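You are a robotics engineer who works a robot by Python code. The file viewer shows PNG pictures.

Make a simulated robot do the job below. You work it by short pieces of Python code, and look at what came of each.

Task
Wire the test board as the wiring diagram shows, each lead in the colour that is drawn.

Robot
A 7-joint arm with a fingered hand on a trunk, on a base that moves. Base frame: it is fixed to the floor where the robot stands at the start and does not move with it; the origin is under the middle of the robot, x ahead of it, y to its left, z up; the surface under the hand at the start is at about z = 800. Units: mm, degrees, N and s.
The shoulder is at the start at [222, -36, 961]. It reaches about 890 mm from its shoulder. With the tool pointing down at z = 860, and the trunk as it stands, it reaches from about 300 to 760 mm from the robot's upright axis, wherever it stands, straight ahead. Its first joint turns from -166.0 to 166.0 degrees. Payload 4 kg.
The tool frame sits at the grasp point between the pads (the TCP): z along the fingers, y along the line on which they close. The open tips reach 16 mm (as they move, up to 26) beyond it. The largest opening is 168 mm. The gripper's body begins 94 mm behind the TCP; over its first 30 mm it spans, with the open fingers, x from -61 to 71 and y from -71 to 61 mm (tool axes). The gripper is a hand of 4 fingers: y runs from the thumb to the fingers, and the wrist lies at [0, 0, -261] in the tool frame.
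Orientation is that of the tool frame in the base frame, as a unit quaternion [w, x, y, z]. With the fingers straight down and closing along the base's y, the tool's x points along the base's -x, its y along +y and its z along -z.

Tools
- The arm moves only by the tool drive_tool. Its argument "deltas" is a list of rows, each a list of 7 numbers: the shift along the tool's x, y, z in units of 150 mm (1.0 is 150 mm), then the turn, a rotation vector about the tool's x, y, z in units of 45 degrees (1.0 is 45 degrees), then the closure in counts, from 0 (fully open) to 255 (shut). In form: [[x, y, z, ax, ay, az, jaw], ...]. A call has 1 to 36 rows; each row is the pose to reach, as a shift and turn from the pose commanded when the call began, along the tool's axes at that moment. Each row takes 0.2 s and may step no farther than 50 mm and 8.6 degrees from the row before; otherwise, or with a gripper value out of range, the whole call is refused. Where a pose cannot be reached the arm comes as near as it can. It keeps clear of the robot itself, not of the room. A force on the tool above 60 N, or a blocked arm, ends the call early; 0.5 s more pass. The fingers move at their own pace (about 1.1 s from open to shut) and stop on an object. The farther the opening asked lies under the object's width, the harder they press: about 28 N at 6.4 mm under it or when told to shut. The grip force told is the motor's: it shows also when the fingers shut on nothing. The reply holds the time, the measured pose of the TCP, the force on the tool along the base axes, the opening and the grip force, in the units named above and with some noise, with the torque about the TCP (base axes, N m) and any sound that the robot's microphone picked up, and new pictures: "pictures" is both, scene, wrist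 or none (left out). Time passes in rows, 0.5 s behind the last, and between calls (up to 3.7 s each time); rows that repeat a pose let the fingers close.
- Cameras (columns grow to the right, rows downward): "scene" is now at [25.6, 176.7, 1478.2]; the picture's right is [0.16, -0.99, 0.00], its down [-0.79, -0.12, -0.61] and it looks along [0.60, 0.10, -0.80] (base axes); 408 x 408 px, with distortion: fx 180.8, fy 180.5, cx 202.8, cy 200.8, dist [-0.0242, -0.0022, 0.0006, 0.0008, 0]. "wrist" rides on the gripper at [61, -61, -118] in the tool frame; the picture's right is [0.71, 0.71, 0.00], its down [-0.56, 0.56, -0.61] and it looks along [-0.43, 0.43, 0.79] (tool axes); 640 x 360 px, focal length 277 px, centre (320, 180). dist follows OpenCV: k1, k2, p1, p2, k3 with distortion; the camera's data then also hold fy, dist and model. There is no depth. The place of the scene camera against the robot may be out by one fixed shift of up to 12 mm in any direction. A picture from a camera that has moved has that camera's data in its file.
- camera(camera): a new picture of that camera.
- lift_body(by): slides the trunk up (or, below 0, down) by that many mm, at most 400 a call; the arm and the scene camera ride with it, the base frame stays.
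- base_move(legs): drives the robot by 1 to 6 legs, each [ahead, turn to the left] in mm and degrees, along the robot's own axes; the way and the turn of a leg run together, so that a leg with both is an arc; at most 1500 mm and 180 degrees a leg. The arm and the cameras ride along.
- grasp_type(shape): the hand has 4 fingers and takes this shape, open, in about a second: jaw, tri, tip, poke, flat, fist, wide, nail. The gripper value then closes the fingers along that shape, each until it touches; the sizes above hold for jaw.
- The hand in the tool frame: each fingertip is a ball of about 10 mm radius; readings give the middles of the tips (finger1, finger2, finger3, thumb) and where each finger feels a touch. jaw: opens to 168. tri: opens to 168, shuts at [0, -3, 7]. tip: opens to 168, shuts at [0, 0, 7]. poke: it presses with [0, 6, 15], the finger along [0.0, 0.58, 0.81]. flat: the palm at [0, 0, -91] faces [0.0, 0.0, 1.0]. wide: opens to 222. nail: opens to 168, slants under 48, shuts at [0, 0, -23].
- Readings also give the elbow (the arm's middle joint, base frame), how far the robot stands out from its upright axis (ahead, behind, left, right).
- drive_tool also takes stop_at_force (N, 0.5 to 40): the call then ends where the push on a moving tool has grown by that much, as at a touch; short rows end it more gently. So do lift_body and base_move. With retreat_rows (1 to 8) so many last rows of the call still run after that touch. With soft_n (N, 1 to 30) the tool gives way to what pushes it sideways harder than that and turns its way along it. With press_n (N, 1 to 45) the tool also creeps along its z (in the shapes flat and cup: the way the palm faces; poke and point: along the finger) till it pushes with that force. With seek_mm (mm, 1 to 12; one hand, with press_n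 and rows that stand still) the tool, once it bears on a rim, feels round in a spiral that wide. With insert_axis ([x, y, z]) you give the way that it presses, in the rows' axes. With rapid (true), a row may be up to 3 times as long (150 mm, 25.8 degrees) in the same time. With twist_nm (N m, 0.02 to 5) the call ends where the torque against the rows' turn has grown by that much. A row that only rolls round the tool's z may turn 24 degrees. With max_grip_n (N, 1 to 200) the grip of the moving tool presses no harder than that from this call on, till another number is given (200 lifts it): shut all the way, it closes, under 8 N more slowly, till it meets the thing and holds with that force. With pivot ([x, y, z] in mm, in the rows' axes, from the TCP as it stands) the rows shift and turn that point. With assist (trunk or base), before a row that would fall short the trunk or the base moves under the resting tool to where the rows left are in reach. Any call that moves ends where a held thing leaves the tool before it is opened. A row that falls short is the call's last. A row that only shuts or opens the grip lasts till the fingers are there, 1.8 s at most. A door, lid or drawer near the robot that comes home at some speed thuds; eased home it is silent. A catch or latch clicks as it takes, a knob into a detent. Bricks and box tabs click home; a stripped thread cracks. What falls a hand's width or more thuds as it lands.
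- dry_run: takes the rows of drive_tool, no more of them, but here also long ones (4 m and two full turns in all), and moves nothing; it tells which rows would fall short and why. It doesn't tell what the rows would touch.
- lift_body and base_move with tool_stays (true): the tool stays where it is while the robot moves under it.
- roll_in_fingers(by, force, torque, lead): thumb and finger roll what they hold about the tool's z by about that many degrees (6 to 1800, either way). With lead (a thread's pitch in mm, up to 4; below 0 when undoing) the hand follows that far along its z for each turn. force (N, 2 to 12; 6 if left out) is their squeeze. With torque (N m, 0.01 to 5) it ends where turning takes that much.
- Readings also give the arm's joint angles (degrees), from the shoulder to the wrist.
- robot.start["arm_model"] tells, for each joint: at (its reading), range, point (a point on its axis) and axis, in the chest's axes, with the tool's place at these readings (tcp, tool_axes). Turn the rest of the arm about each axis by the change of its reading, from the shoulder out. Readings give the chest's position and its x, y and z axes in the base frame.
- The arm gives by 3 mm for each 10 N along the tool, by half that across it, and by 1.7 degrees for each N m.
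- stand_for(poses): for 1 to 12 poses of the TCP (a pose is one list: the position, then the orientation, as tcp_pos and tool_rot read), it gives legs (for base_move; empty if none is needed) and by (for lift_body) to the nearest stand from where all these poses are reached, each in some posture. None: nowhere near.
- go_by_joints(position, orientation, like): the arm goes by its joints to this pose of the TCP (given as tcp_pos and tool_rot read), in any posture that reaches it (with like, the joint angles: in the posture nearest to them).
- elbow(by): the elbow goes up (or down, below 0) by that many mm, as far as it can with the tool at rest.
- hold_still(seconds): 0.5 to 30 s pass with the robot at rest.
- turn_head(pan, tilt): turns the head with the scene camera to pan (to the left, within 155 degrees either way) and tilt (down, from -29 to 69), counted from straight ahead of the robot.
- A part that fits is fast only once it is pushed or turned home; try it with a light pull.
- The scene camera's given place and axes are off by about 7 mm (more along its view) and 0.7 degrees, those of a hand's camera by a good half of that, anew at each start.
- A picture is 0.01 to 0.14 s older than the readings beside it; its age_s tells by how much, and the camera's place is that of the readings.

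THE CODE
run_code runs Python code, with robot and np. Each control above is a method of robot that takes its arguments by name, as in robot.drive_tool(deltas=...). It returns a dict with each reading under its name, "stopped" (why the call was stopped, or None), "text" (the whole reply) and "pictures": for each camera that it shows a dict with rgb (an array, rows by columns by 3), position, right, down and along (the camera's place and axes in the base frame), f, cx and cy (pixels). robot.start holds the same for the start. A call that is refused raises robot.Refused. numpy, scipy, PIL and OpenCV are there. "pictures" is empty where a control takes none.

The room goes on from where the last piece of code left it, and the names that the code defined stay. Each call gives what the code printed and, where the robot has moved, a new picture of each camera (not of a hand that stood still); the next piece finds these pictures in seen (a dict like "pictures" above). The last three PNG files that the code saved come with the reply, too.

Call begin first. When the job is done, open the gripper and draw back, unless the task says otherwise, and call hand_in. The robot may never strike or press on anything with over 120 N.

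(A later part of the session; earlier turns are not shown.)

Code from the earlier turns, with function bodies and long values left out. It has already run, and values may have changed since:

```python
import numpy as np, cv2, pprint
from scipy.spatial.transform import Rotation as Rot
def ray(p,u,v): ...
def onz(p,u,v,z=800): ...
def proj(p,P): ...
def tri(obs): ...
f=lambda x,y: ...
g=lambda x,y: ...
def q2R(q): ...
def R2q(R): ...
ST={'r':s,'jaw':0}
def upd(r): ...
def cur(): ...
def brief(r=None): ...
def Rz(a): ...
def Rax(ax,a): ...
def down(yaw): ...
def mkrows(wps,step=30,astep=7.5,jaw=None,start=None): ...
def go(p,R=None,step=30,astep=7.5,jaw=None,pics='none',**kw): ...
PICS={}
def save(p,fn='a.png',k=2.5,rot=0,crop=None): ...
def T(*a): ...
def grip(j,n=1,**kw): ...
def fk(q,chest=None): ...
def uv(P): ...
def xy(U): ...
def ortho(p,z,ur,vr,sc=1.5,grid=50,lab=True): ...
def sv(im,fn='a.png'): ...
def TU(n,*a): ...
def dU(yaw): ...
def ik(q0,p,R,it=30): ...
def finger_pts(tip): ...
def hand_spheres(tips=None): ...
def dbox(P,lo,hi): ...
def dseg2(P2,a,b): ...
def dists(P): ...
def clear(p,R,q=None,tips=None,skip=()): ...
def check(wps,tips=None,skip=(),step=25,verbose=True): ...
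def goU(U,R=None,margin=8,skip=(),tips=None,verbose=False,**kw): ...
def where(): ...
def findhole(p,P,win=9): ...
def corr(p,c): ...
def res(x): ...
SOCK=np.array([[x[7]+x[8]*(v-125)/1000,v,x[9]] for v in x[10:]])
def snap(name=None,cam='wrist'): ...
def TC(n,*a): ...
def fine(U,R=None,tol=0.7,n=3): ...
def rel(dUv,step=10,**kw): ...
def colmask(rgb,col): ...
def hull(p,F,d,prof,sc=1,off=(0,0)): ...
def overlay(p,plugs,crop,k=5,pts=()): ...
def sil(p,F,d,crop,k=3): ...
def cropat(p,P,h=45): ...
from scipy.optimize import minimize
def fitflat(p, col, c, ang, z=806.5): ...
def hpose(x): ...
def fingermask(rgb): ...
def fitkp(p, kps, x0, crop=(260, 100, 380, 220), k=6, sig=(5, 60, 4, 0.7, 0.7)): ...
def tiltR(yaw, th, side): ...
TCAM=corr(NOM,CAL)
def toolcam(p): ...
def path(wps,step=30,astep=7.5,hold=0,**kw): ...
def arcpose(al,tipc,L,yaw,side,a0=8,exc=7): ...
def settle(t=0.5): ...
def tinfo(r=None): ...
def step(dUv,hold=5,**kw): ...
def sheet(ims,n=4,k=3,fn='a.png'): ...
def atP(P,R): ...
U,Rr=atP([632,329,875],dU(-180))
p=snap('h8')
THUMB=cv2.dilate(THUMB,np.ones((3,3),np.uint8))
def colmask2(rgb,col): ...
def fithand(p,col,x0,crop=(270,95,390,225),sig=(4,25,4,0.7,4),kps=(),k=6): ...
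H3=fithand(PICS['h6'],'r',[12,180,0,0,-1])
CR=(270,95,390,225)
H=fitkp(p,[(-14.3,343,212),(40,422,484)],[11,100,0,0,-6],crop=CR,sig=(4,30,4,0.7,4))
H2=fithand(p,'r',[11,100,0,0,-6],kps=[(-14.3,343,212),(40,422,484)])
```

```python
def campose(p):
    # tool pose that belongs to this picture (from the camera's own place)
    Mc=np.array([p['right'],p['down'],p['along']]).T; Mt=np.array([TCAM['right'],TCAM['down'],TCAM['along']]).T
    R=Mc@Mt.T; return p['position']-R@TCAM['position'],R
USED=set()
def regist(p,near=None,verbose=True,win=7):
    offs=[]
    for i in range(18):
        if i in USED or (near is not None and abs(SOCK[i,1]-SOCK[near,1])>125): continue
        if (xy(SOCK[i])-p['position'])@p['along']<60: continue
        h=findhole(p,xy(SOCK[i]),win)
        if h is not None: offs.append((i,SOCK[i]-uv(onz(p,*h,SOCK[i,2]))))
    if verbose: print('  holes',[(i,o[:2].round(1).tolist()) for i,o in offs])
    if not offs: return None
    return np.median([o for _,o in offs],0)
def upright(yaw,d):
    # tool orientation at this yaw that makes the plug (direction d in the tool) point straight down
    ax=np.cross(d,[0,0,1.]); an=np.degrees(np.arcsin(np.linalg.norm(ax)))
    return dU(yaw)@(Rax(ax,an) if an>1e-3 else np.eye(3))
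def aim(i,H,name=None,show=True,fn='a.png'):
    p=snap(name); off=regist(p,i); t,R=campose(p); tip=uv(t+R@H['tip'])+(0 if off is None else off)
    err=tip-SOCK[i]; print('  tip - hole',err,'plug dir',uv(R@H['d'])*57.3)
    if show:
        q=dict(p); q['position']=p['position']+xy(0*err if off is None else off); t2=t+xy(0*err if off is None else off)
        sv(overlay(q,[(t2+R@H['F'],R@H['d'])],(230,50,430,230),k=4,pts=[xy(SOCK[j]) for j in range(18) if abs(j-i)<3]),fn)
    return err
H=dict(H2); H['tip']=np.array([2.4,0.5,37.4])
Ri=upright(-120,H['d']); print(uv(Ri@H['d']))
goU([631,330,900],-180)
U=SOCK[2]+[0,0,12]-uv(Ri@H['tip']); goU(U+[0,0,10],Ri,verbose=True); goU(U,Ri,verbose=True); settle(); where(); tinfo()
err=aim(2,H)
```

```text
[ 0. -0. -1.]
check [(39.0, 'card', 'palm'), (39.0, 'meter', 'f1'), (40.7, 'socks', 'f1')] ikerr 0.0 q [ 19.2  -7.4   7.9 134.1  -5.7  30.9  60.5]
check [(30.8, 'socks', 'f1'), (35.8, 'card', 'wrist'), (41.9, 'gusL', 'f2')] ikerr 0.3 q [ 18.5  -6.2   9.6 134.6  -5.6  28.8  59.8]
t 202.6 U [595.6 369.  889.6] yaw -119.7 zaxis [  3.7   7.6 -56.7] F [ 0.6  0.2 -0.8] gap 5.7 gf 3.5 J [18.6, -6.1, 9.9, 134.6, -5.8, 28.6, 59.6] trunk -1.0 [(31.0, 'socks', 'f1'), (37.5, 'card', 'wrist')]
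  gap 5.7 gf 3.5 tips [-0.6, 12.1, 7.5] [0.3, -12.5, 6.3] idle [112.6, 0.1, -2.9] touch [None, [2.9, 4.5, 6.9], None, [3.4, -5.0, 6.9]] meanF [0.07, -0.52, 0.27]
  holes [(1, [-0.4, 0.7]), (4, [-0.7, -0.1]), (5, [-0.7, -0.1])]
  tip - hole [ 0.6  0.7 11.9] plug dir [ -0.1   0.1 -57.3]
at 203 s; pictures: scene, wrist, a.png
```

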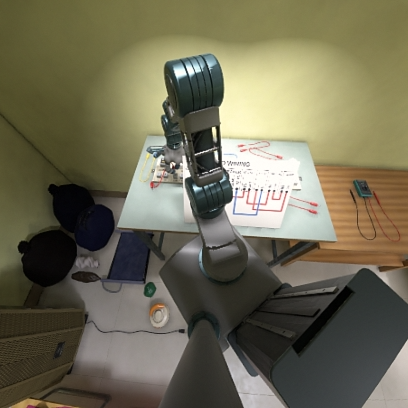

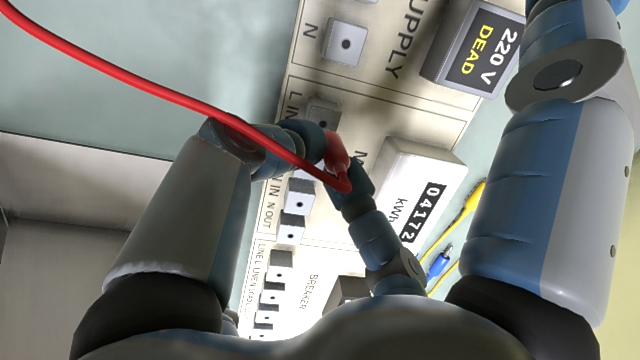

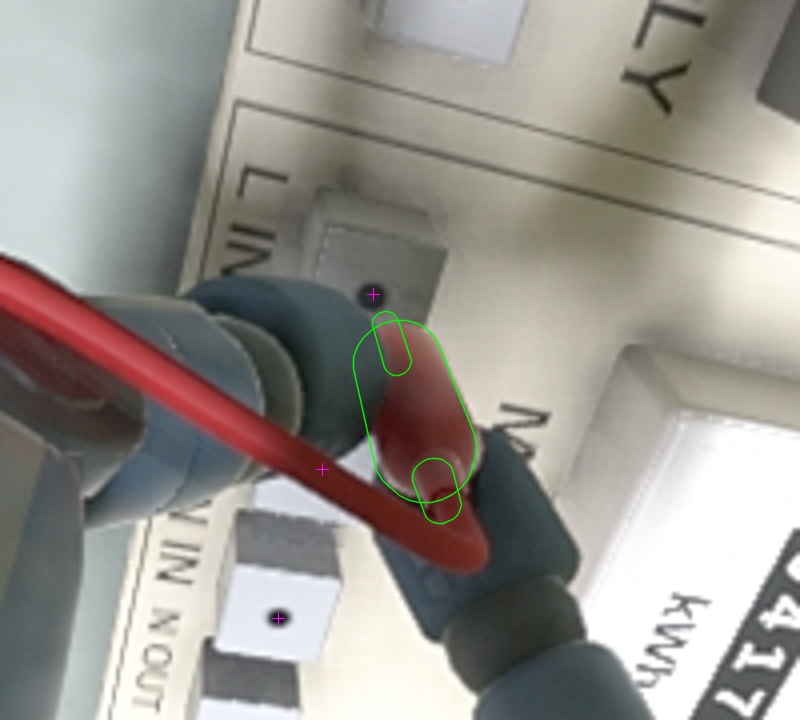

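```python
grip(255,n=6,max_grip_n=12); tinfo()
step([-err[0],-err[1],-8],hold=2); err=aim(2,H,fn='a.png')
if np.linalg.norm(err[:2])>0.6: step([-err[0],-err[1],0],hold=2); err=aim(2,H,fn='a.png')
r=rel([0,0,-14],step=0.7,stop_at_force=3); where(); tinfo(); print(r['text'][-200:])
err=aim(2,H,fn='b.png')
```

```text
gap 4.9 gf 5.4 tips [0.1, 11.5, 7.2] [0.3, -11.4, 5.8] idle [100.8, -0.3, 3.5] touch [None, [3.1, 3.8, 6.6], None, [3.1, -4.8, 7.6]] meanF [0.0, 0.15, -0.38]
  holes [(1, [0.1, 0.6]), (4, [0.0, 0.6]), (5, [0.0, 1.0])]
  tip - hole [0.2 0.6 4.7] plug dir [ -0.1   0.2 -57.3]
  holes [(1, [0.1, 0.6]), (4, [-0.0, 0.5]), (5, [-0.0, 0.8])]
  tip - hole [-0.   0.5  4.7] plug dir [ -0.1   0.2 -57.3]
STOPPED stopped in row 1: the held thing left the tool; the commanded pose is now the measured one
t 211.2 U [595.9 366.6 880.8] yaw -119.7 zaxis [  3.7   7.6 -56.7] F [-0.1  0.3  0.1] gap 0.0 gf 7.4 J [18.7, -6.1, 11.3, 135.0, -5.7, 26.7, 59.3] trunk -1.0 [(22.6, 'socks', 'f3'), (29.7, 'gusL', 'f2')]
  gap 0.0 gf 7.4 tips [0.6, 8.1, 7.0] [0.2, -9.5, 7.4] idle [123.0, -0.4, -11.5] touch None meanF None
8]
chest axes: [[0.6627, 0.7489, 0.0], [-0.7489, 0.6627, 0.0], [0.0, 0.0, 1.0]]
head pan, tilt: [-35.0, 60.0]
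stopped in row 1: the held thing left the tool; the commanded pose is now the measured one
  holes [(1, [0.1, 0.6]), (4, [-0.0, 0.6]), (5, [-0.0, 0.8])]
  tip - hole [-0.   0.5  4.8] plug dir [ -0.1   0.2 -57.3]
at 211 s; pictures: scene, wrist, a.png, b.png
```

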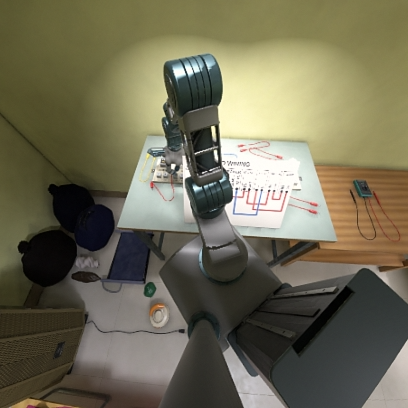

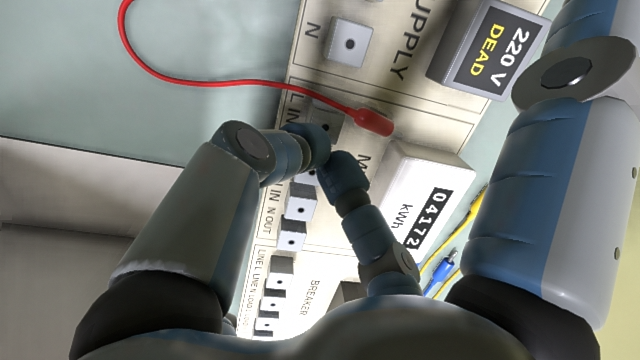

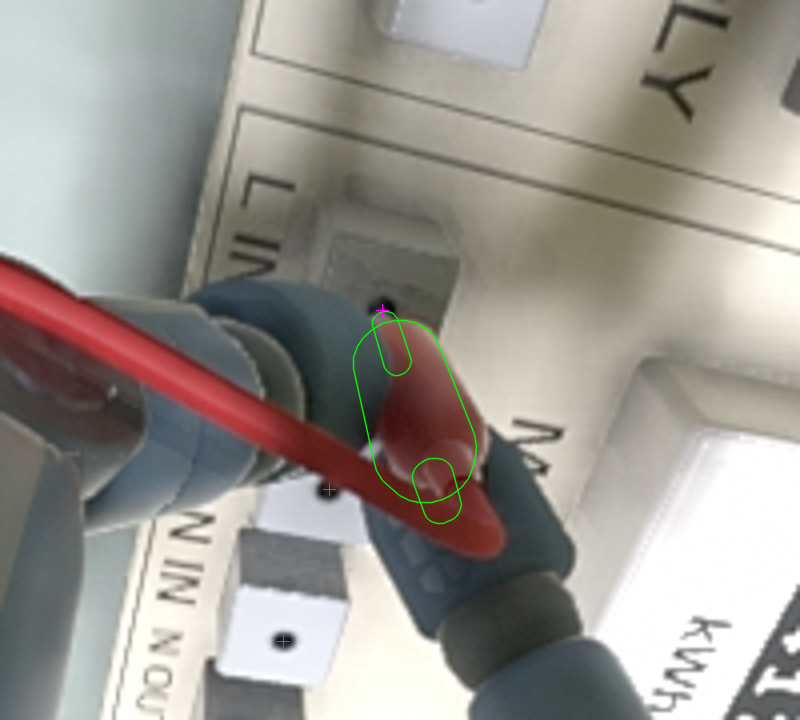

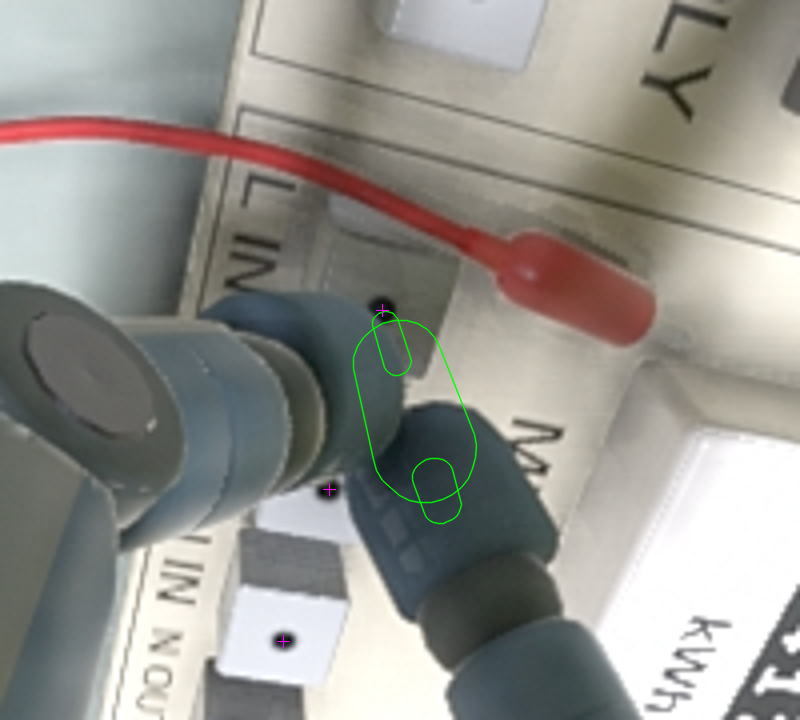

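```python
grip(150,max_grip_n=200)
goU([625,385,910],-150); goU([630,390,890],-180); settle(); p=snap('e8'); print(regist(p))
sv(np.hstack([ortho(p,821.5,(560,730),(320,490),4,10),ortho(p,850,(560,730),(260,430),4,10)]),'a.png')
```

```text
holes [(2, [-2.4, -1.5]), (3, [-2.4, -1.9]), (7, [-2.2, -4.2])]
[-2.4 -1.9  0. ]
at 217 s; pictures: scene, wrist, a.png
```

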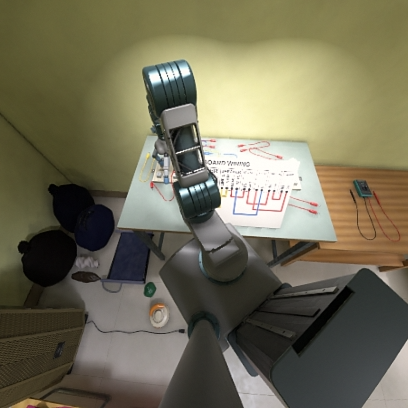

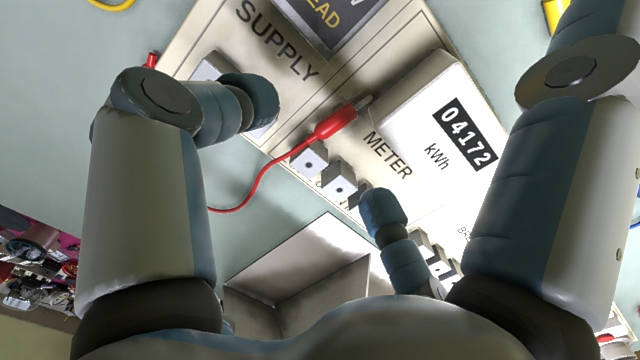

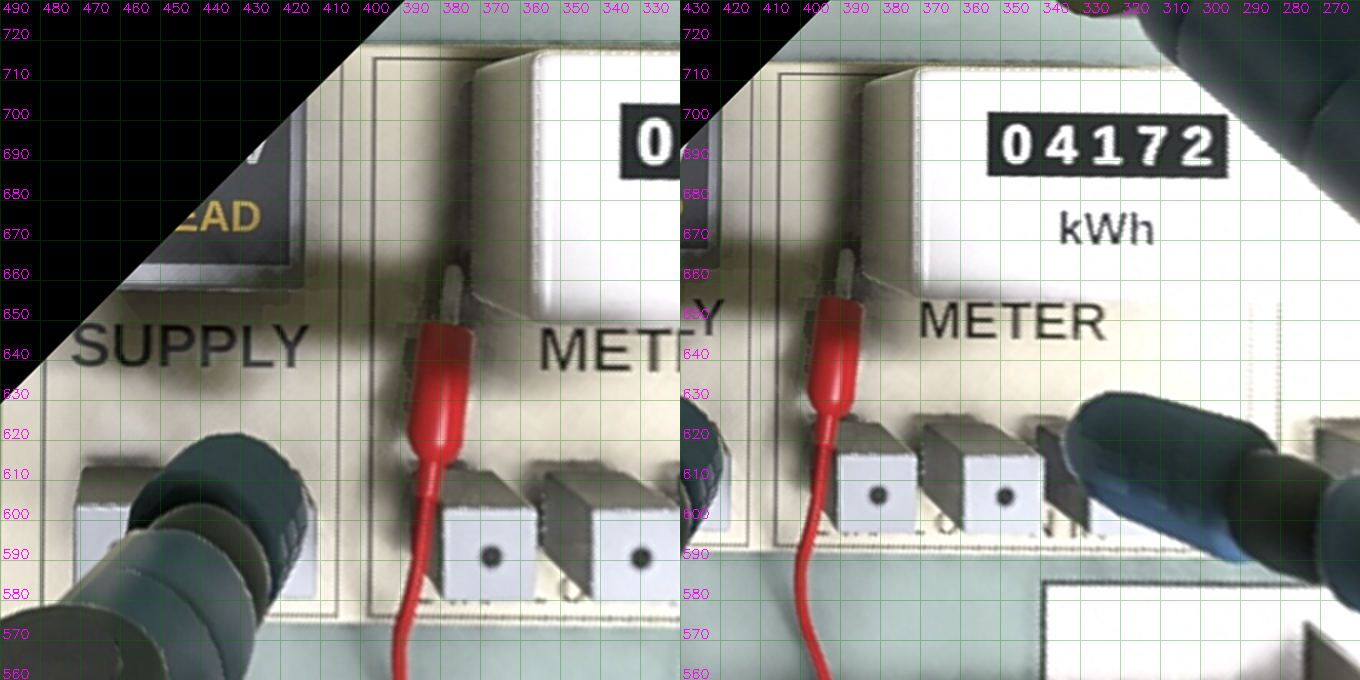

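```python
def regd(p,near=None,verbose=False):
    off=regist(p,near,verbose); q=dict(p)
    if off is not None: q['position']=p['position']+xy(off); q['off']=off
    return q
def fit3d(ps,col,c,ang,el=0):
    crops=[cropat(p,xy(c)) for p in ps]; Ms=[colmask(p['rgb'],col)[cr[1]:cr[3],cr[0]:cr[2]] for p,cr in zip(ps,crops)]
    def pose(x):
        a,e=np.radians(x[3]*3),np.radians(x[4]*3); d=xy([np.cos(a)*np.cos(e),np.sin(a)*np.cos(e),-np.sin(e)]); return xy(x[:3])+15*d,d
    def cost(x): return -sum((sil(p,*pose(x),cr)*(2*M-1)).sum() for p,cr,M in zip(ps,crops,Ms))
    x0=np.array(min(([c[0]+i,c[1]+j,c[2]+k,ang/3,el/3] for i in (-5,0,5) for j in (-5,0,5) for k in (-5,0,5,10)),key=cost),float)
    for _ in range(2):
        x0=minimize(cost,x0,method='Nelder-Mead',options=dict(initial_simplex=np.vstack([x0,x0+2*np.eye(5)]),xatol=0.05,fatol=0.1)).x
    F,d=pose(x0)
    return dict(F=uv(F),d=uv(d),ang=x0[3]*3,el=x0[4]*3,im=np.hstack([overlay(p,[(F,d)],cr) for p,cr in zip(ps,crops)]))
pa=regd(PICS['e8'],2)
goU([630,390,890],-90); settle(); pb=regd(snap('e9'),2,True)
A=fit3d([pa,pb],'r',np.array([634,382,826]),-7,15); print(A['F'],A['ang'],A['el']); sv(A['im'])
```

```text
holes [(1, [0.3, 0.6]), (4, [0.3, 0.2])]
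[645.5 377.7 824. ] -16.483262375282273 21.857652945715717
at 220 s; pictures: scene, wrist, a.png
```

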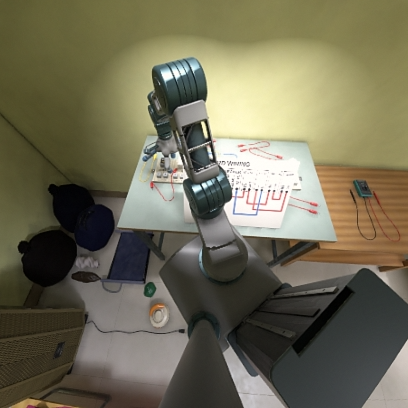

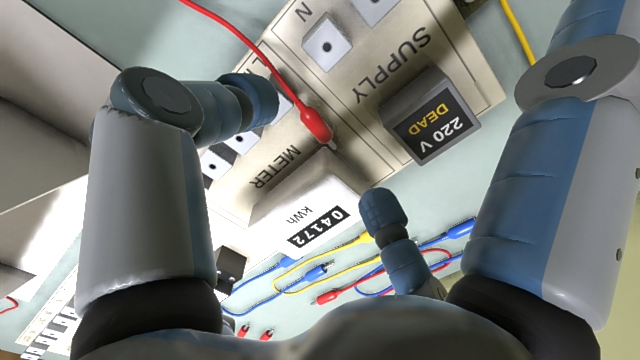

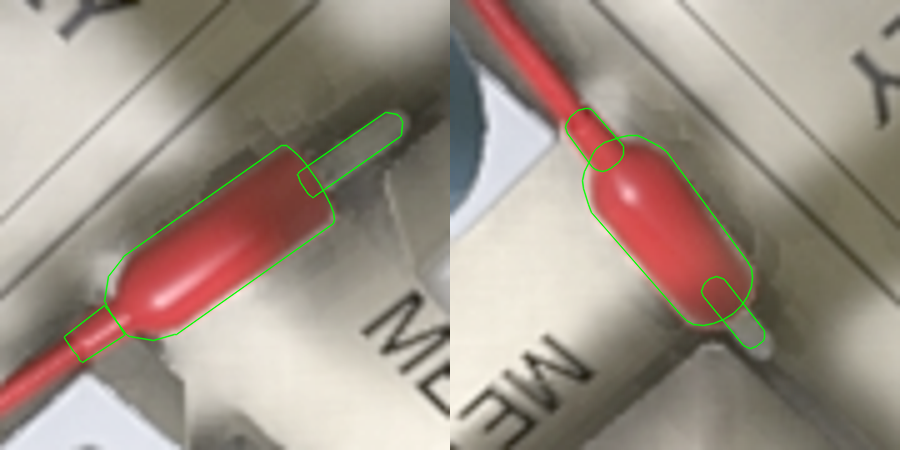

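```python
def truepose(near=None,name=None):
    p=regd(snap(name),near); t,R=campose(p); return uv(t),R,p
def servo(U,near=None,tol=0.7,n=3):
    for _ in range(n):
        t,R,p=truepose(near); e=np.array(U)-t
        print('  servo err',e,'off',p.get('off'))
        if np.linalg.norm(e)<tol: break
        step(e,hold=1)
    return p
P=A['F']-16*A['d']; print(P)
yaw=-190; grip(215)
goU([P[0],P[1],890],-140); goU([P[0],P[1],865],yaw); settle(); servo([P[0],P[1],865],2)
rel([0,0,P[2]+7.5-865],step=3,stop_at_force=3); where()
t,R,p=truepose(2); print(t,p.get('off'))
sv(overlay(p,[(xy(A['F']),xy(A['d']))],(240,90,400,230),k=5,pts=[xy(t)+R@np.array([0,0,7.])]))
```

```text
[631.3 382.  830. ]
  servo err [-1.9 -0.4 -1.7] off [0.2 0.7 0. ]
  servo err [0.1 1.4 2.4] off [ 0.5 -0.6  0. ]
  servo err [ 0.1 -0.4 -1.3] off [0.6 0.4 0. ]
t 229.7 U [632.6 381.3 837.6] yaw 170.1 zaxis [ -0.2  -0.2 -57.3] F [-1.1  0.4 -0.4] gap 25.5 gf 0.0 J [5.2, 9.3, 29.4, 117.3, 0.1, 33.4, 124.4] trunk -1.0 [(5.9, 'socks', 'f1'), (6.3, 'board', 'f1')]
[630.7 381.5 837. ] [-2.1 -0.8  0. ]
at 230 s; pictures: scene, wrist, a.png
```

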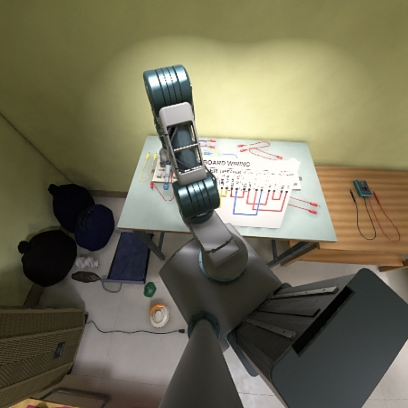

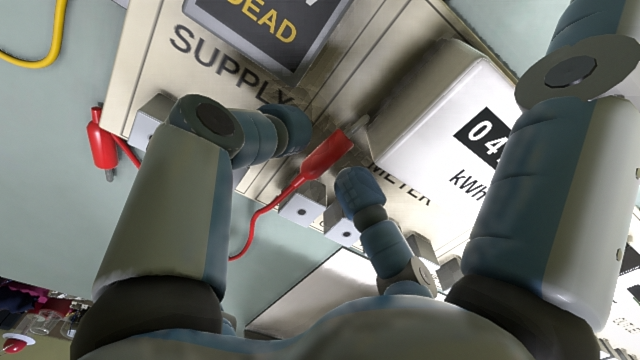

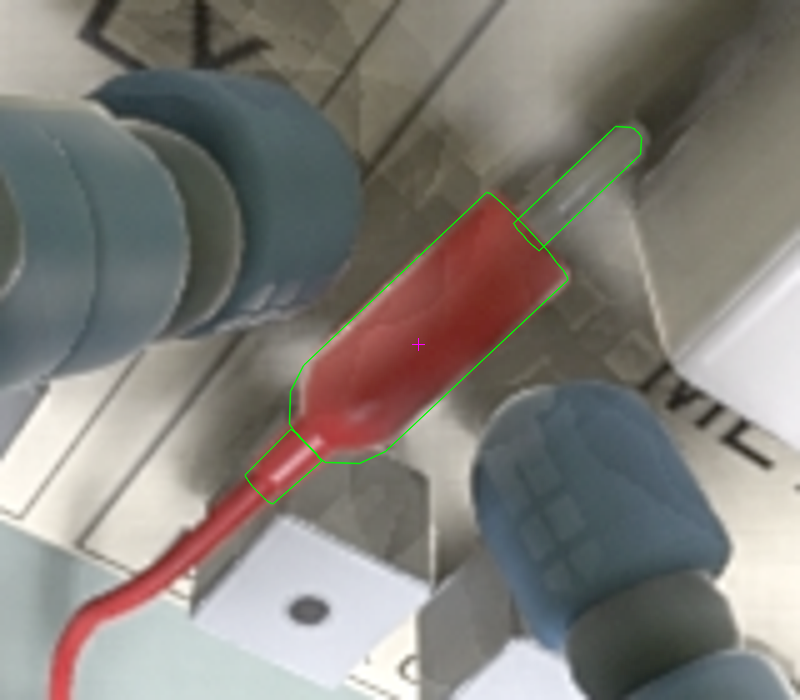

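```python
CMD={'p':None,'R':None}
def sync(): CMD['p'],CMD['R']=cur()
def cmd():
    p,R=cur()
    if CMD['p'] is None or np.linalg.norm(CMD['p']-p)>4.5 or np.degrees(np.linalg.norm(Rot.from_matrix(R.T@CMD['R']).as_rotvec()))>1.5: sync()
    return CMD['p'],CMD['R']
def drive(wps,step=30,astep=7.5,hold=0,**kw):
    # wps in the base frame; rows counted from the tracked commanded pose
    while True:
        p0,R0=cmd(); rows=mkrows(wps,step,astep,start=(p0,R0)); full=len(rows)+hold<=36
        if not full and len(wps)>1: raise RuntimeError('too many rows')
        rows=(rows+[rows[-1]]*hold)[:36]
        r=upd(robot.drive_tool(deltas=rows,pictures='none',**kw)); l=np.array(rows[-1])
        if r['stopped']: print('STOPPED',r['stopped'][:70]); sync(); return r
        CMD['p'],CMD['R']=p0+R0@l[:3]*150,R0@Rot.from_rotvec(np.radians(l[3:6]*45)).as_matrix()
        if full: return r
def go(p,R=None,step=30,astep=7.5,hold=0,**kw): return drive([(p,R)],step,astep,hold,**kw)
def path(wps,**kw): return drive([(xy(U),R) for U,R in wps],**kw)
def rel(dUv,step=10,**kw): return go(cmd()[0]+xy(dUv),None,step=step,**kw)
def step(dUv,hold=1,**kw): return rel(dUv,step=40,hold=hold,**kw)
def here(): p,R=cmd(); return uv(p),R
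sync()
r=grip(255,n=12,max_grip_n=3); tinfo()
rel([-2,3,40],step=6,hold=2); tinfo(); where()
p=snap('h9'); H=fithand(p,'r',[16,22,0,0,0]); print(H['x'],H['tip']); sv(H['im'])
```

```text
gap 6.3 gf 3.0 tips [-0.6, 13.6, 6.9] [0.0, -14.5, 6.8] idle [115.3, 0.3, -6.1] touch [None, [-0.1, 5.3, 9.4], None, [-0.4, -7.3, 10.0]] meanF [-0.11, -0.0, -0.1]
  gap 6.2 gf 3.4 tips [-0.6, 13.6, 6.9] [0.0, -14.5, 6.8] idle [115.3, 0.3, -6.1] touch [None, [-0.3, 6.1, 8.1], None, [-1.4, -6.6, 9.6]] meanF [-0.03, -0.16, 0.12]
t 234.7 U [629.4 384.6 877.5] yaw 170.1 zaxis [ -0.2  -0.2 -57.3] F [ 0.3 -0.9 -0.4] gap 6.2 gf 3.4 J [4.6, 9.6, 22.9, 117.3, 0.1, 40.0, 124.8] trunk -1.0 [(23.4, 'socks', 'f1'), (23.7, 'meter', 'f1')]
[15.5 12.1  1.5  0.3 -0.2] [30.9  1.1 16.4]
at 235 s; pictures: scene, wrist, a.png
```

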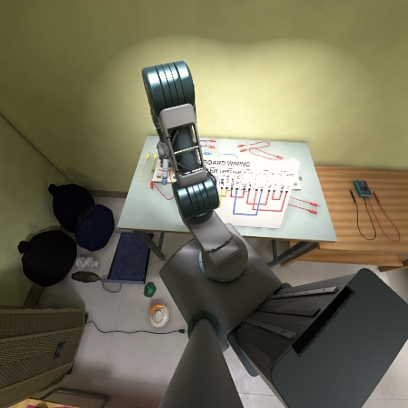

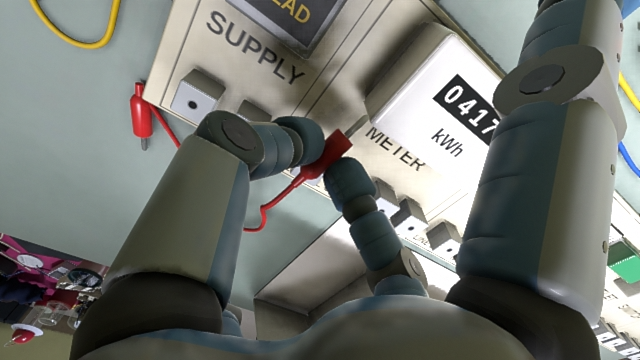

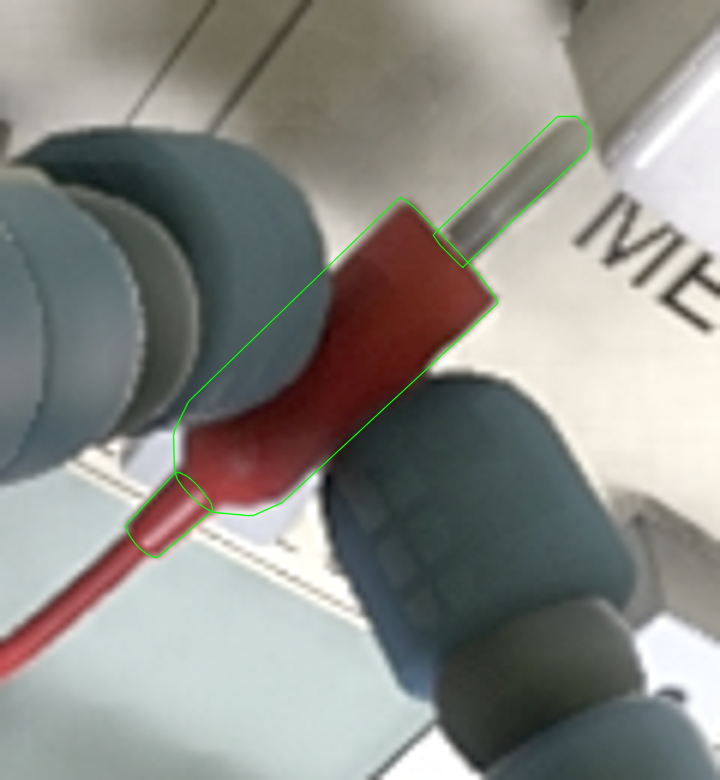

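```python
PZ=np.array([0,0,9.5]); R0=dU(-180)
goU([660,370,885],R0); goU([730.5,345,880],R0,hold=1); servo([730.5,345,880],3,n=1,tol=1.5)
rel([0,0,-18],step=6); ims=[]; x=H['x']
for i in range(6):
    r=step([0,0,-3 if i else -2],hold=4); print(here()[0],uv(cur()[0]),end=''); tinfo()
    p=snap(); H=fithand(p,'r',x,sig=(3,25,3,0.7,4)); x=H['x']; print('   ',x); ims.append(cv2.resize(H['im'],None,fx=.6,fy=.6,interpolation=cv2.INTER_AREA))
    if r['stopped'] or x[1]>44: break
while len(ims)<6: ims.append(ims[0]*0)
sv(np.vstack([np.hstack(ims[:3]),np.hstack(ims[3:])])); where()
```

```text
servo err [0.8 0.2 0. ] off [-0.4 -0.2  0. ]
[730.5 345.  860. ] [728.3 344.7 860.8]  gap 5.3 gf 2.7 tips [-0.6, 14.2, 8.0] [-0.4, -12.9, 6.9] idle [115.3, 0.3, -6.1] touch [None, [0.7, 6.1, 9.2], None, [-0.9, -5.6, 10.5]] meanF [0.23, -0.1, 0.02]
    [15.8 13.6  2.   0.3 -2.6]
[730.5 345.  857. ] [730.1 343.9 857.2]  gap 5.0 gf 2.9 tips [-0.6, 14.2, 8.0] [-0.4, -12.9, 6.9] idle [115.3, 0.3, -6.1] touch [None, [0.7, 5.4, 9.4], None, [-1.0, -5.9, 10.5]] meanF [0.14, -0.15, 0.16]
    [15.2 24.9  4.4  0.1 -2.6]
[730.5 345.  854. ] [730.1 345.  854.6]  gap 4.3 gf 2.9 tips [-0.3, 13.6, 7.1] [0.8, -11.5, 6.9] idle [115.3, 0.3, -6.1] touch [None, [-0.8, 4.8, 9.2], None, [-1.9, -3.8, 8.5]] meanF [0.96, -0.01, 0.13]
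    [14.3 45.4  3.3 -0.4  0.4]
t 241.0 U [730.1 345.  854.6] yaw -180.0 zaxis [  0.1   0.3 -57.3] F [ 0.1  0.2 -0.4] gap 4.3 gf 2.9 J [13.1, 8.7, 38.2, 96.6, -0.4, 44.9, 107.7] trunk -1.0 [(7.9, 'meter', 'f1'), (10.1, 'socks', 'f2')]
at 241 s; pictures: scene, wrist, a.png
```

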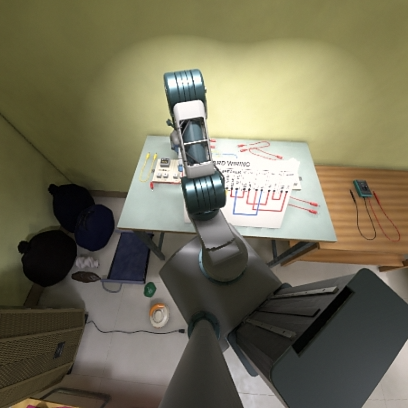

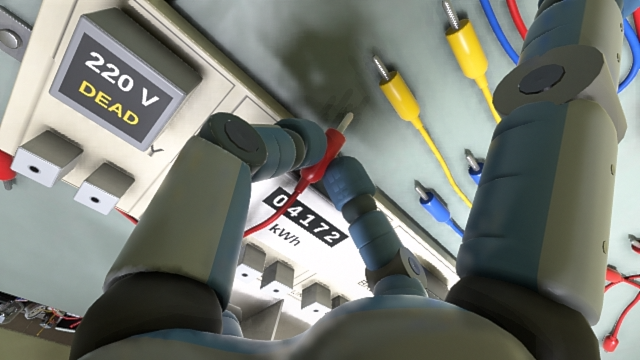

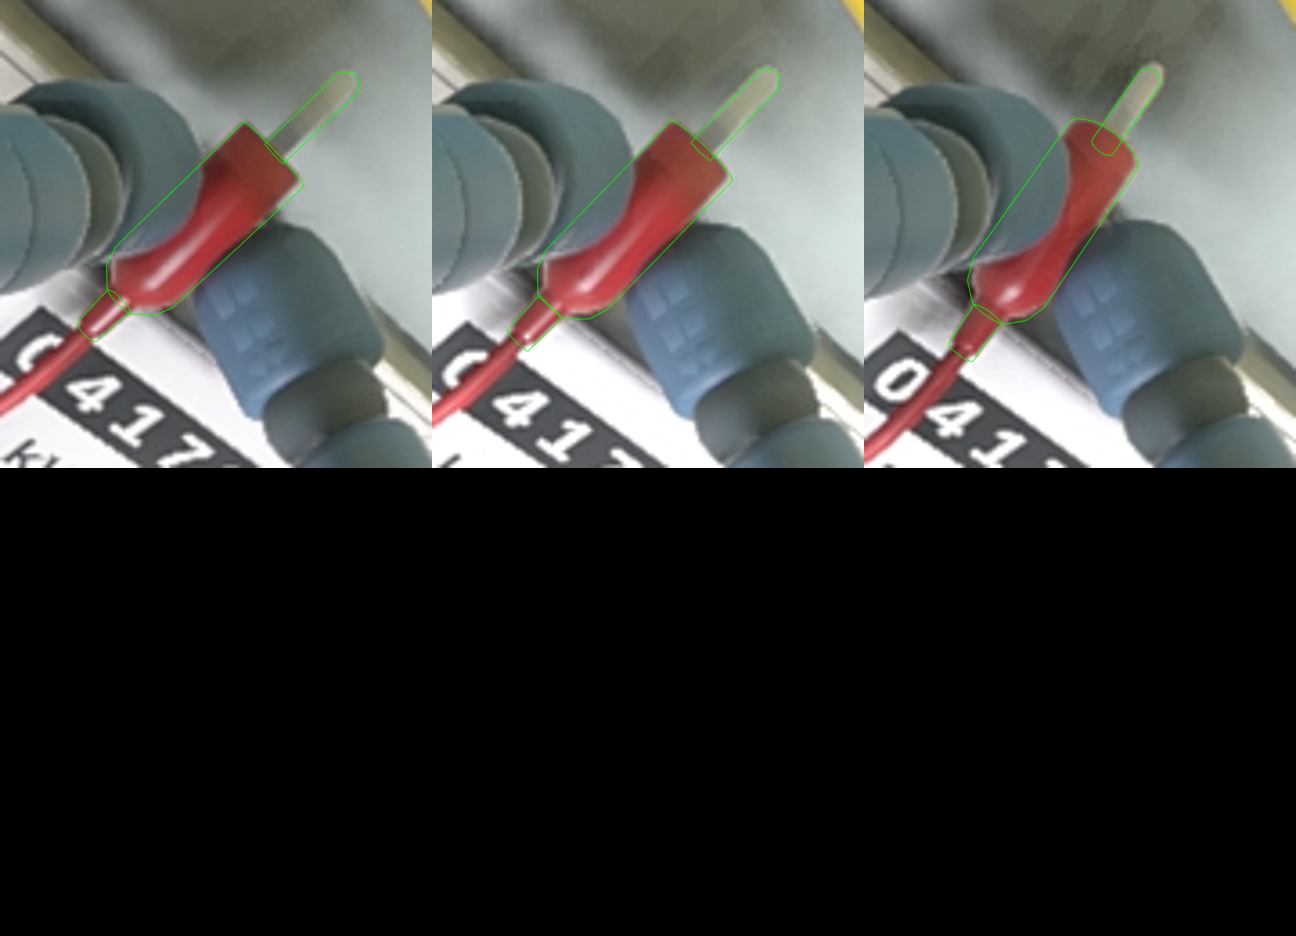

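```python
def touchavg(n=8):
    T_=[]; G=[]
    for _ in range(n):
        r=settle(0.5); t=r.get('touch')
        if t and t[1] and t[3]: T_.append([t[1],t[3]]); G.append([r['finger_gap'],r['grip_force']])
    if not T_: print('  NO TOUCH'); return None
    m=np.mean(T_,0); print('  touch avg',np.round(m,2).tolist(),'chord',round(m[0,1]-m[1,1],2),'gap,gf',np.round(np.mean(G,0),2),'tips',r['fingertips'][1],r['fingertips'][3]); return m
touchavg()
rel([3,0,25],step=8,hold=1); touchavg()
p=snap('h10'); H=fithand(p,'r',x,sig=(3,25,3,0.7,4)); print(H['x'],H['tip']); sv(H['im'])
```

```text
touch avg [[-1.51, 4.9, 8.98], [-1.88, -5.3, 8.86]] chord 10.2 gap,gf [4.3 3.2] tips [-0.2, 12.4, 7.1] [0.4, -13.5, 6.6]
  touch avg [[-0.88, 4.85, 8.81], [-2.15, -6.04, 8.91]] chord 10.89 gap,gf [4.4 3. ] tips [-0.2, 12.4, 7.1] [0.4, -13.5, 6.6]
[15.3 43.4  4.4 -0.4  2.1] [21.2  2.  33. ]
at 250 s; pictures: scene, wrist, a.png
```

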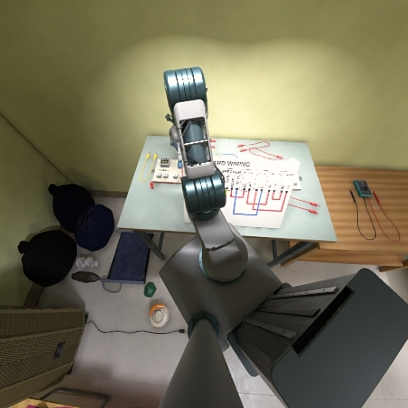

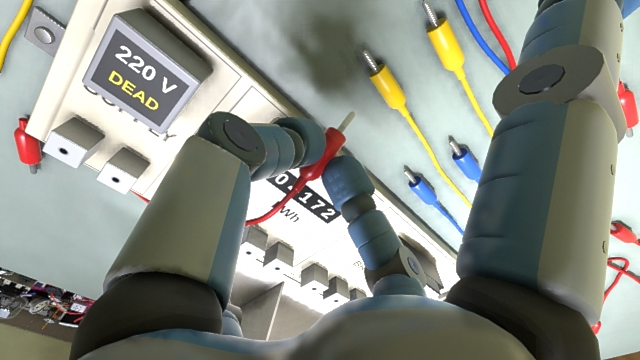

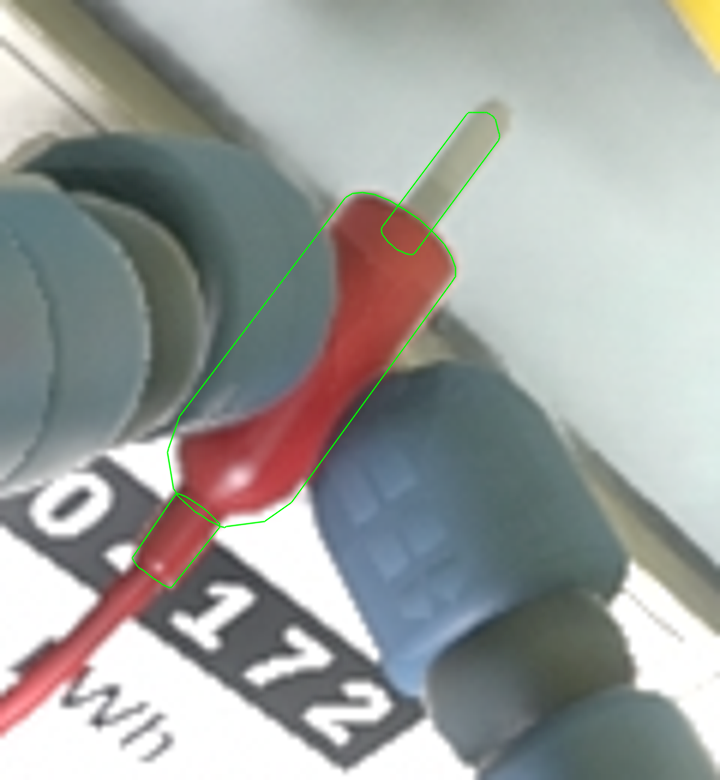

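```python
PZ=np.array([0,0,6.9])
def dirv(a): return np.array([np.cos(np.radians(a)),np.sin(np.radians(a)),0])
def toff(n=4):
    T_=[]
    for i in range(n):
        r=ST['r'] if i==0 else settle(0.5); t=r.get('touch')
        if t and t[1] and t[3]: T_.append([t[1],t[3]])
    if not T_: return None
    m=np.mean(T_,0); return np.array([m[:,0].mean(),m[:,2].mean()-6.9,m[0,1]-m[1,1]])
APX=np.array([711.5,370,850.3]); R45=dU(45-180)
def cpose(d,h,apx=APX,a=45,R=None): return atP(apx+d*dirv(a)+[0,0,h],R45 if R is None else R)
U,_=cpose(12.2,14); goU(U+[0,0,8],R45); goU(U,R45,margin=0,hold=1); p=servo(U,4,n=1,tol=1.5)
sv(overlay(p,[],(240,90,400,230),k=5,pts=[xy(APX),xy(APX+[-20,0,0]),xy(APX+[0,-20,0]),xy(APX+[-50,0,0]),xy(APX+[0,-50,0])]),'b.png')
ims=[]; x=np.array([15,38,2,0,2.])
for d_,h_ in [(12.2,6),(12.2,4),(11.5,2.3),(10.8,0.6),(10.1,-1),(9.4,-2.6)]:
    r=path([cpose(d_,h_)],step=3,hold=4); print(d_,h_,'F',uv(r['mean force']),'gap',r['finger_gap'],'toff',toff(3))
    p=snap(); H=fithand(p,'r',x,sig=(2,25,2,0.5,4)); x=H['x']; print('   ',x); ims.append(cv2.resize(H['im'],None,fx=.6,fy=.6,interpolation=cv2.INTER_AREA))
    if r['stopped'] or np.linalg.norm(r['mean force'])>7: break
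while len(ims)<6: ims.append(ims[0]*0)
sv(np.vstack([np.hstack(ims[:3]),np.hstack(ims[3:])])); where()
```

```text
servo err [ 1.2 -0.9  1.2] off [ 0.5 -0.3  0. ]
12.2 6 F [0.2 0.7 0.3] gap 4.4 toff [-1.8  1.9 10. ]
    [15.5 39.6  2.6 -0.   3.7]
12.2 4 F [0.3 1.1 1.3] gap 4.3 toff [-1.9  2.2 10.3]
    [15.6 44.3  3.3 -0.1  4.2]
11.5 2.3 F [1.7 2.4 2.4] gap 4.4 toff [-2.   1.7  9.7]
    [15.7 49.4  3.7 -0.1  4.3]
10.8 0.6 F [1.8 3.4 2.5] gap 4.6 toff [-2.3  1.7 10.9]
    [15.8 55.9  3.9 -0.   4.4]
10.1 -1 F [0.9 4.3 1.6] gap 4.6 toff [-2.4  1.5 11.6]
    [16.3 59.4  5.3 -0.1  5.9]
9.4 -2.6 F [0.6 4.3 1.3] gap 4.3 toff [-3.1  1.3 11.9]
    [16.2 63.9  6.7 -0.1  6.2]
t 266.0 U [716.6 378.7 855.5] yaw -135.0 zaxis [  0.    0.4 -57.3] F [1.6 4.3 0.2] gap 4.3 gf 3.0 J [15.3, 0.7, 38.1, 96.5, -0.4, 45.1, 68.5] trunk -1.0 [(2.6, 'meter', 'f1'), (18.6, 'supply', 'f3')]
at 266 s; pictures: scene, wrist, b.png, a.png
```

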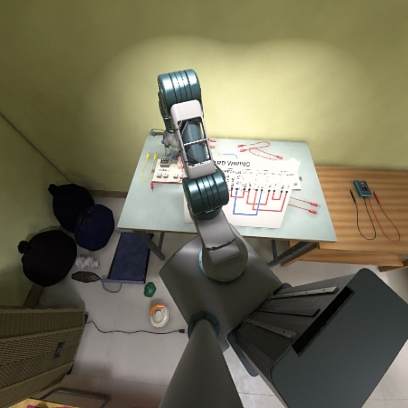

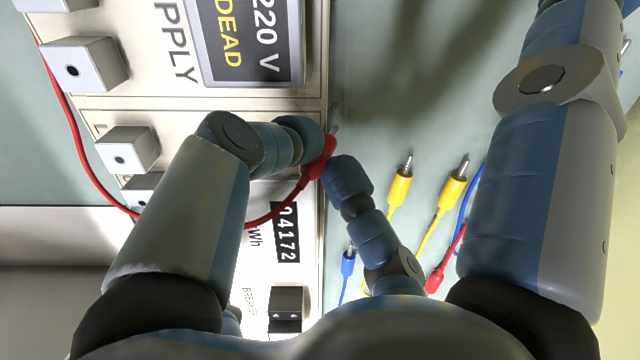

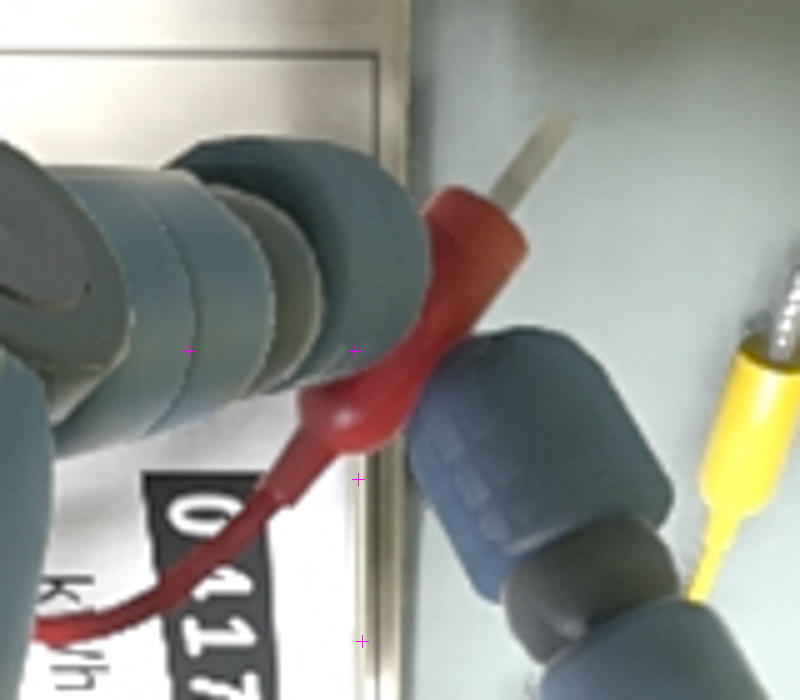

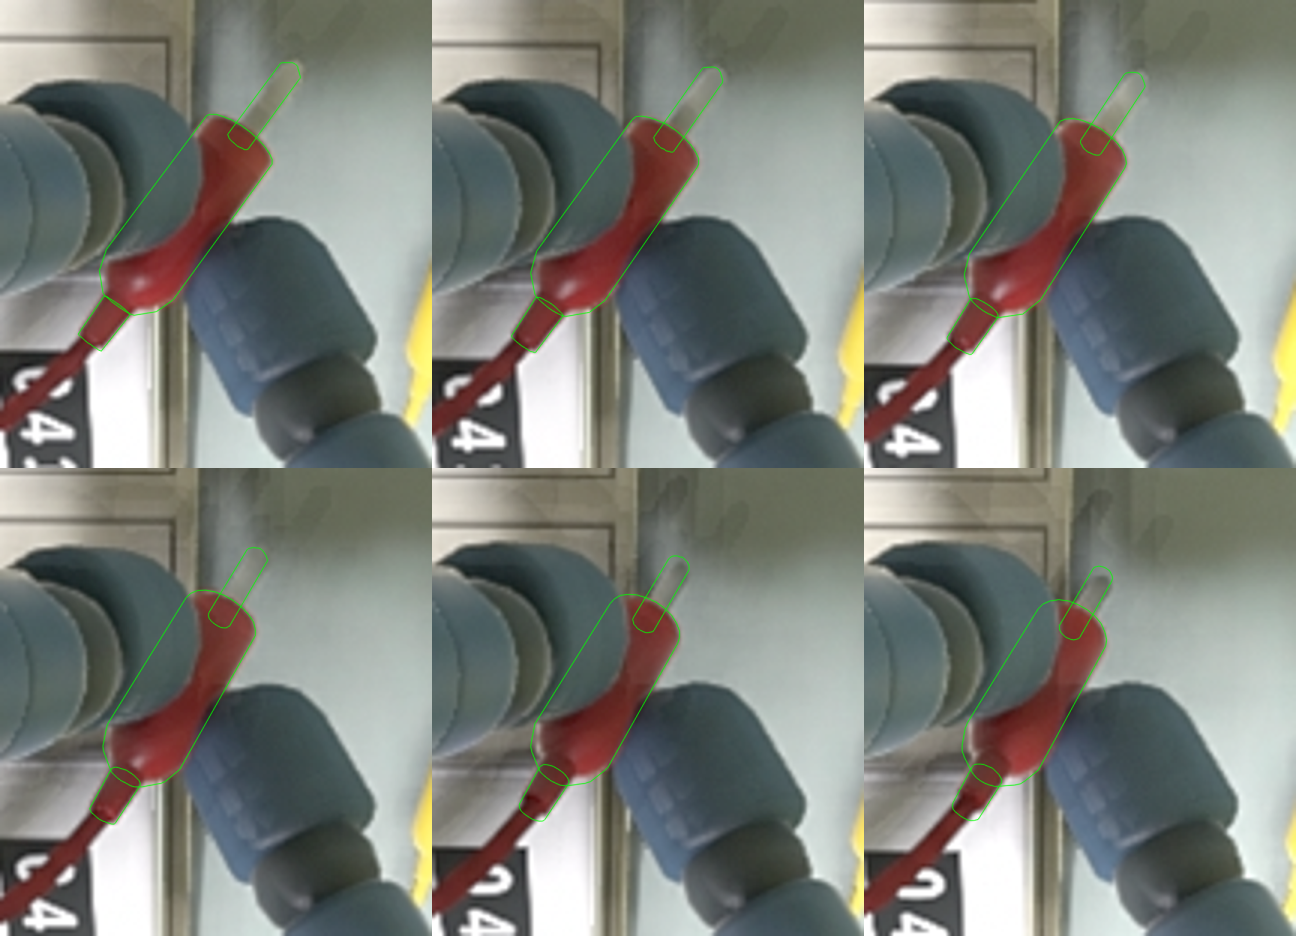

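```python
APX=APX+1.7*dirv(-45)
grip(255,n=2,max_grip_n=2)
ims=[]
for d_,h_ in [(9.4,-1),(8.2,-1),(7,-1),(5.8,-1),(4.6,-1),(3.4,-1)]:
    r=path([cpose(d_,h_,APX)],step=3,hold=4); to=toff(3); print(d_,h_,'F',uv(r['mean force']),'gap',r['finger_gap'],'toff',to,r['touch'],r['fingertips'][1],r['fingertips'][3])
    p=snap(); H=fithand(p,'r',x,sig=(2,25,2,0.5,4)); x=H['x']; print('   ',x); ims.append(cv2.resize(H['im'],None,fx=.6,fy=.6,interpolation=cv2.INTER_AREA))
    if r['stopped'] or np.linalg.norm(r['mean force'])>9 or to[0]>-0.6: break
while len(ims)<6: ims.append(ims[0]*0)
sv(np.vstack([np.hstack(ims[:3]),np.hstack(ims[3:])])); where()
```

```text
9.4 -1 F [0.4 5.6 0. ] gap 4.7 toff [-3.   1.3 12.1] [None, [-2.7, 3.8, 9.3], None, [-3.1, -8.7, 7.3]] [0.3, 10.9, 6.6] [0.7, -14.2, 7.3]
    [15.9 58.7  9.1 -0.1  6.3]
8.2 -1 F [ 0.5  6.2 -0.2] gap 4.7 toff [-3.   1.1 12. ] [None, [-2.4, 3.3, 8.8], None, [-3.1, -8.4, 7.0]] [-0.2, 11.4, 5.7] [0.7, -14.2, 7.3]
    [16.7 62.5 10.2 -0.1  6.2]
7 -1 F [ 1.2  7.5 -0.3] gap 4.7 toff [-2.6  0.8 11.4] [None, [-2.9, 3.6, 8.5], None, [-2.0, -8.2, 6.2]] [-0.2, 11.4, 5.7] [0.1, -14.8, 8.2]
    [17.4 64.3 10.1 -0.2  6. ]
5.8 -1 F [ 1.3  7.9 -0.1] gap 4.7 toff [-2.5  1.  12.8] [None, [-2.7, 4.7, 9.6], None, [-2.2, -7.8, 6.8]] [-0.2, 11.4, 5.7] [0.1, -14.8, 8.2]
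    [17.7 67.3 10.  -0.3  5.5]
4.6 -1 F [-0.6  9.9 -0.6] gap 4.1 toff [-1.8  1.  12.9] [None, [-2.5, 1.8, 6.6], None, [-0.8, -10.4, 7.8]] [0.9, 9.8, 6.0] [0.8, -18.2, 9.0]
    [19.4 50.1  9.1 -0.6  9.4]
t 277.7 U [715.  372.9 856.5] yaw -134.6 zaxis [  0.3  -0.  -57.3] F [-0.9 10.1 -0.5] gap 4.0 gf 1.5 J [15.5, 0.7, 37.2, 97.8, 0.2, 44.7, 67.5] trunk -1.0 [(0.7, 'meter', 'f1'), (20.4, 'socks', 'f2')]
at 278 s; pictures: scene, wrist, a.png
```

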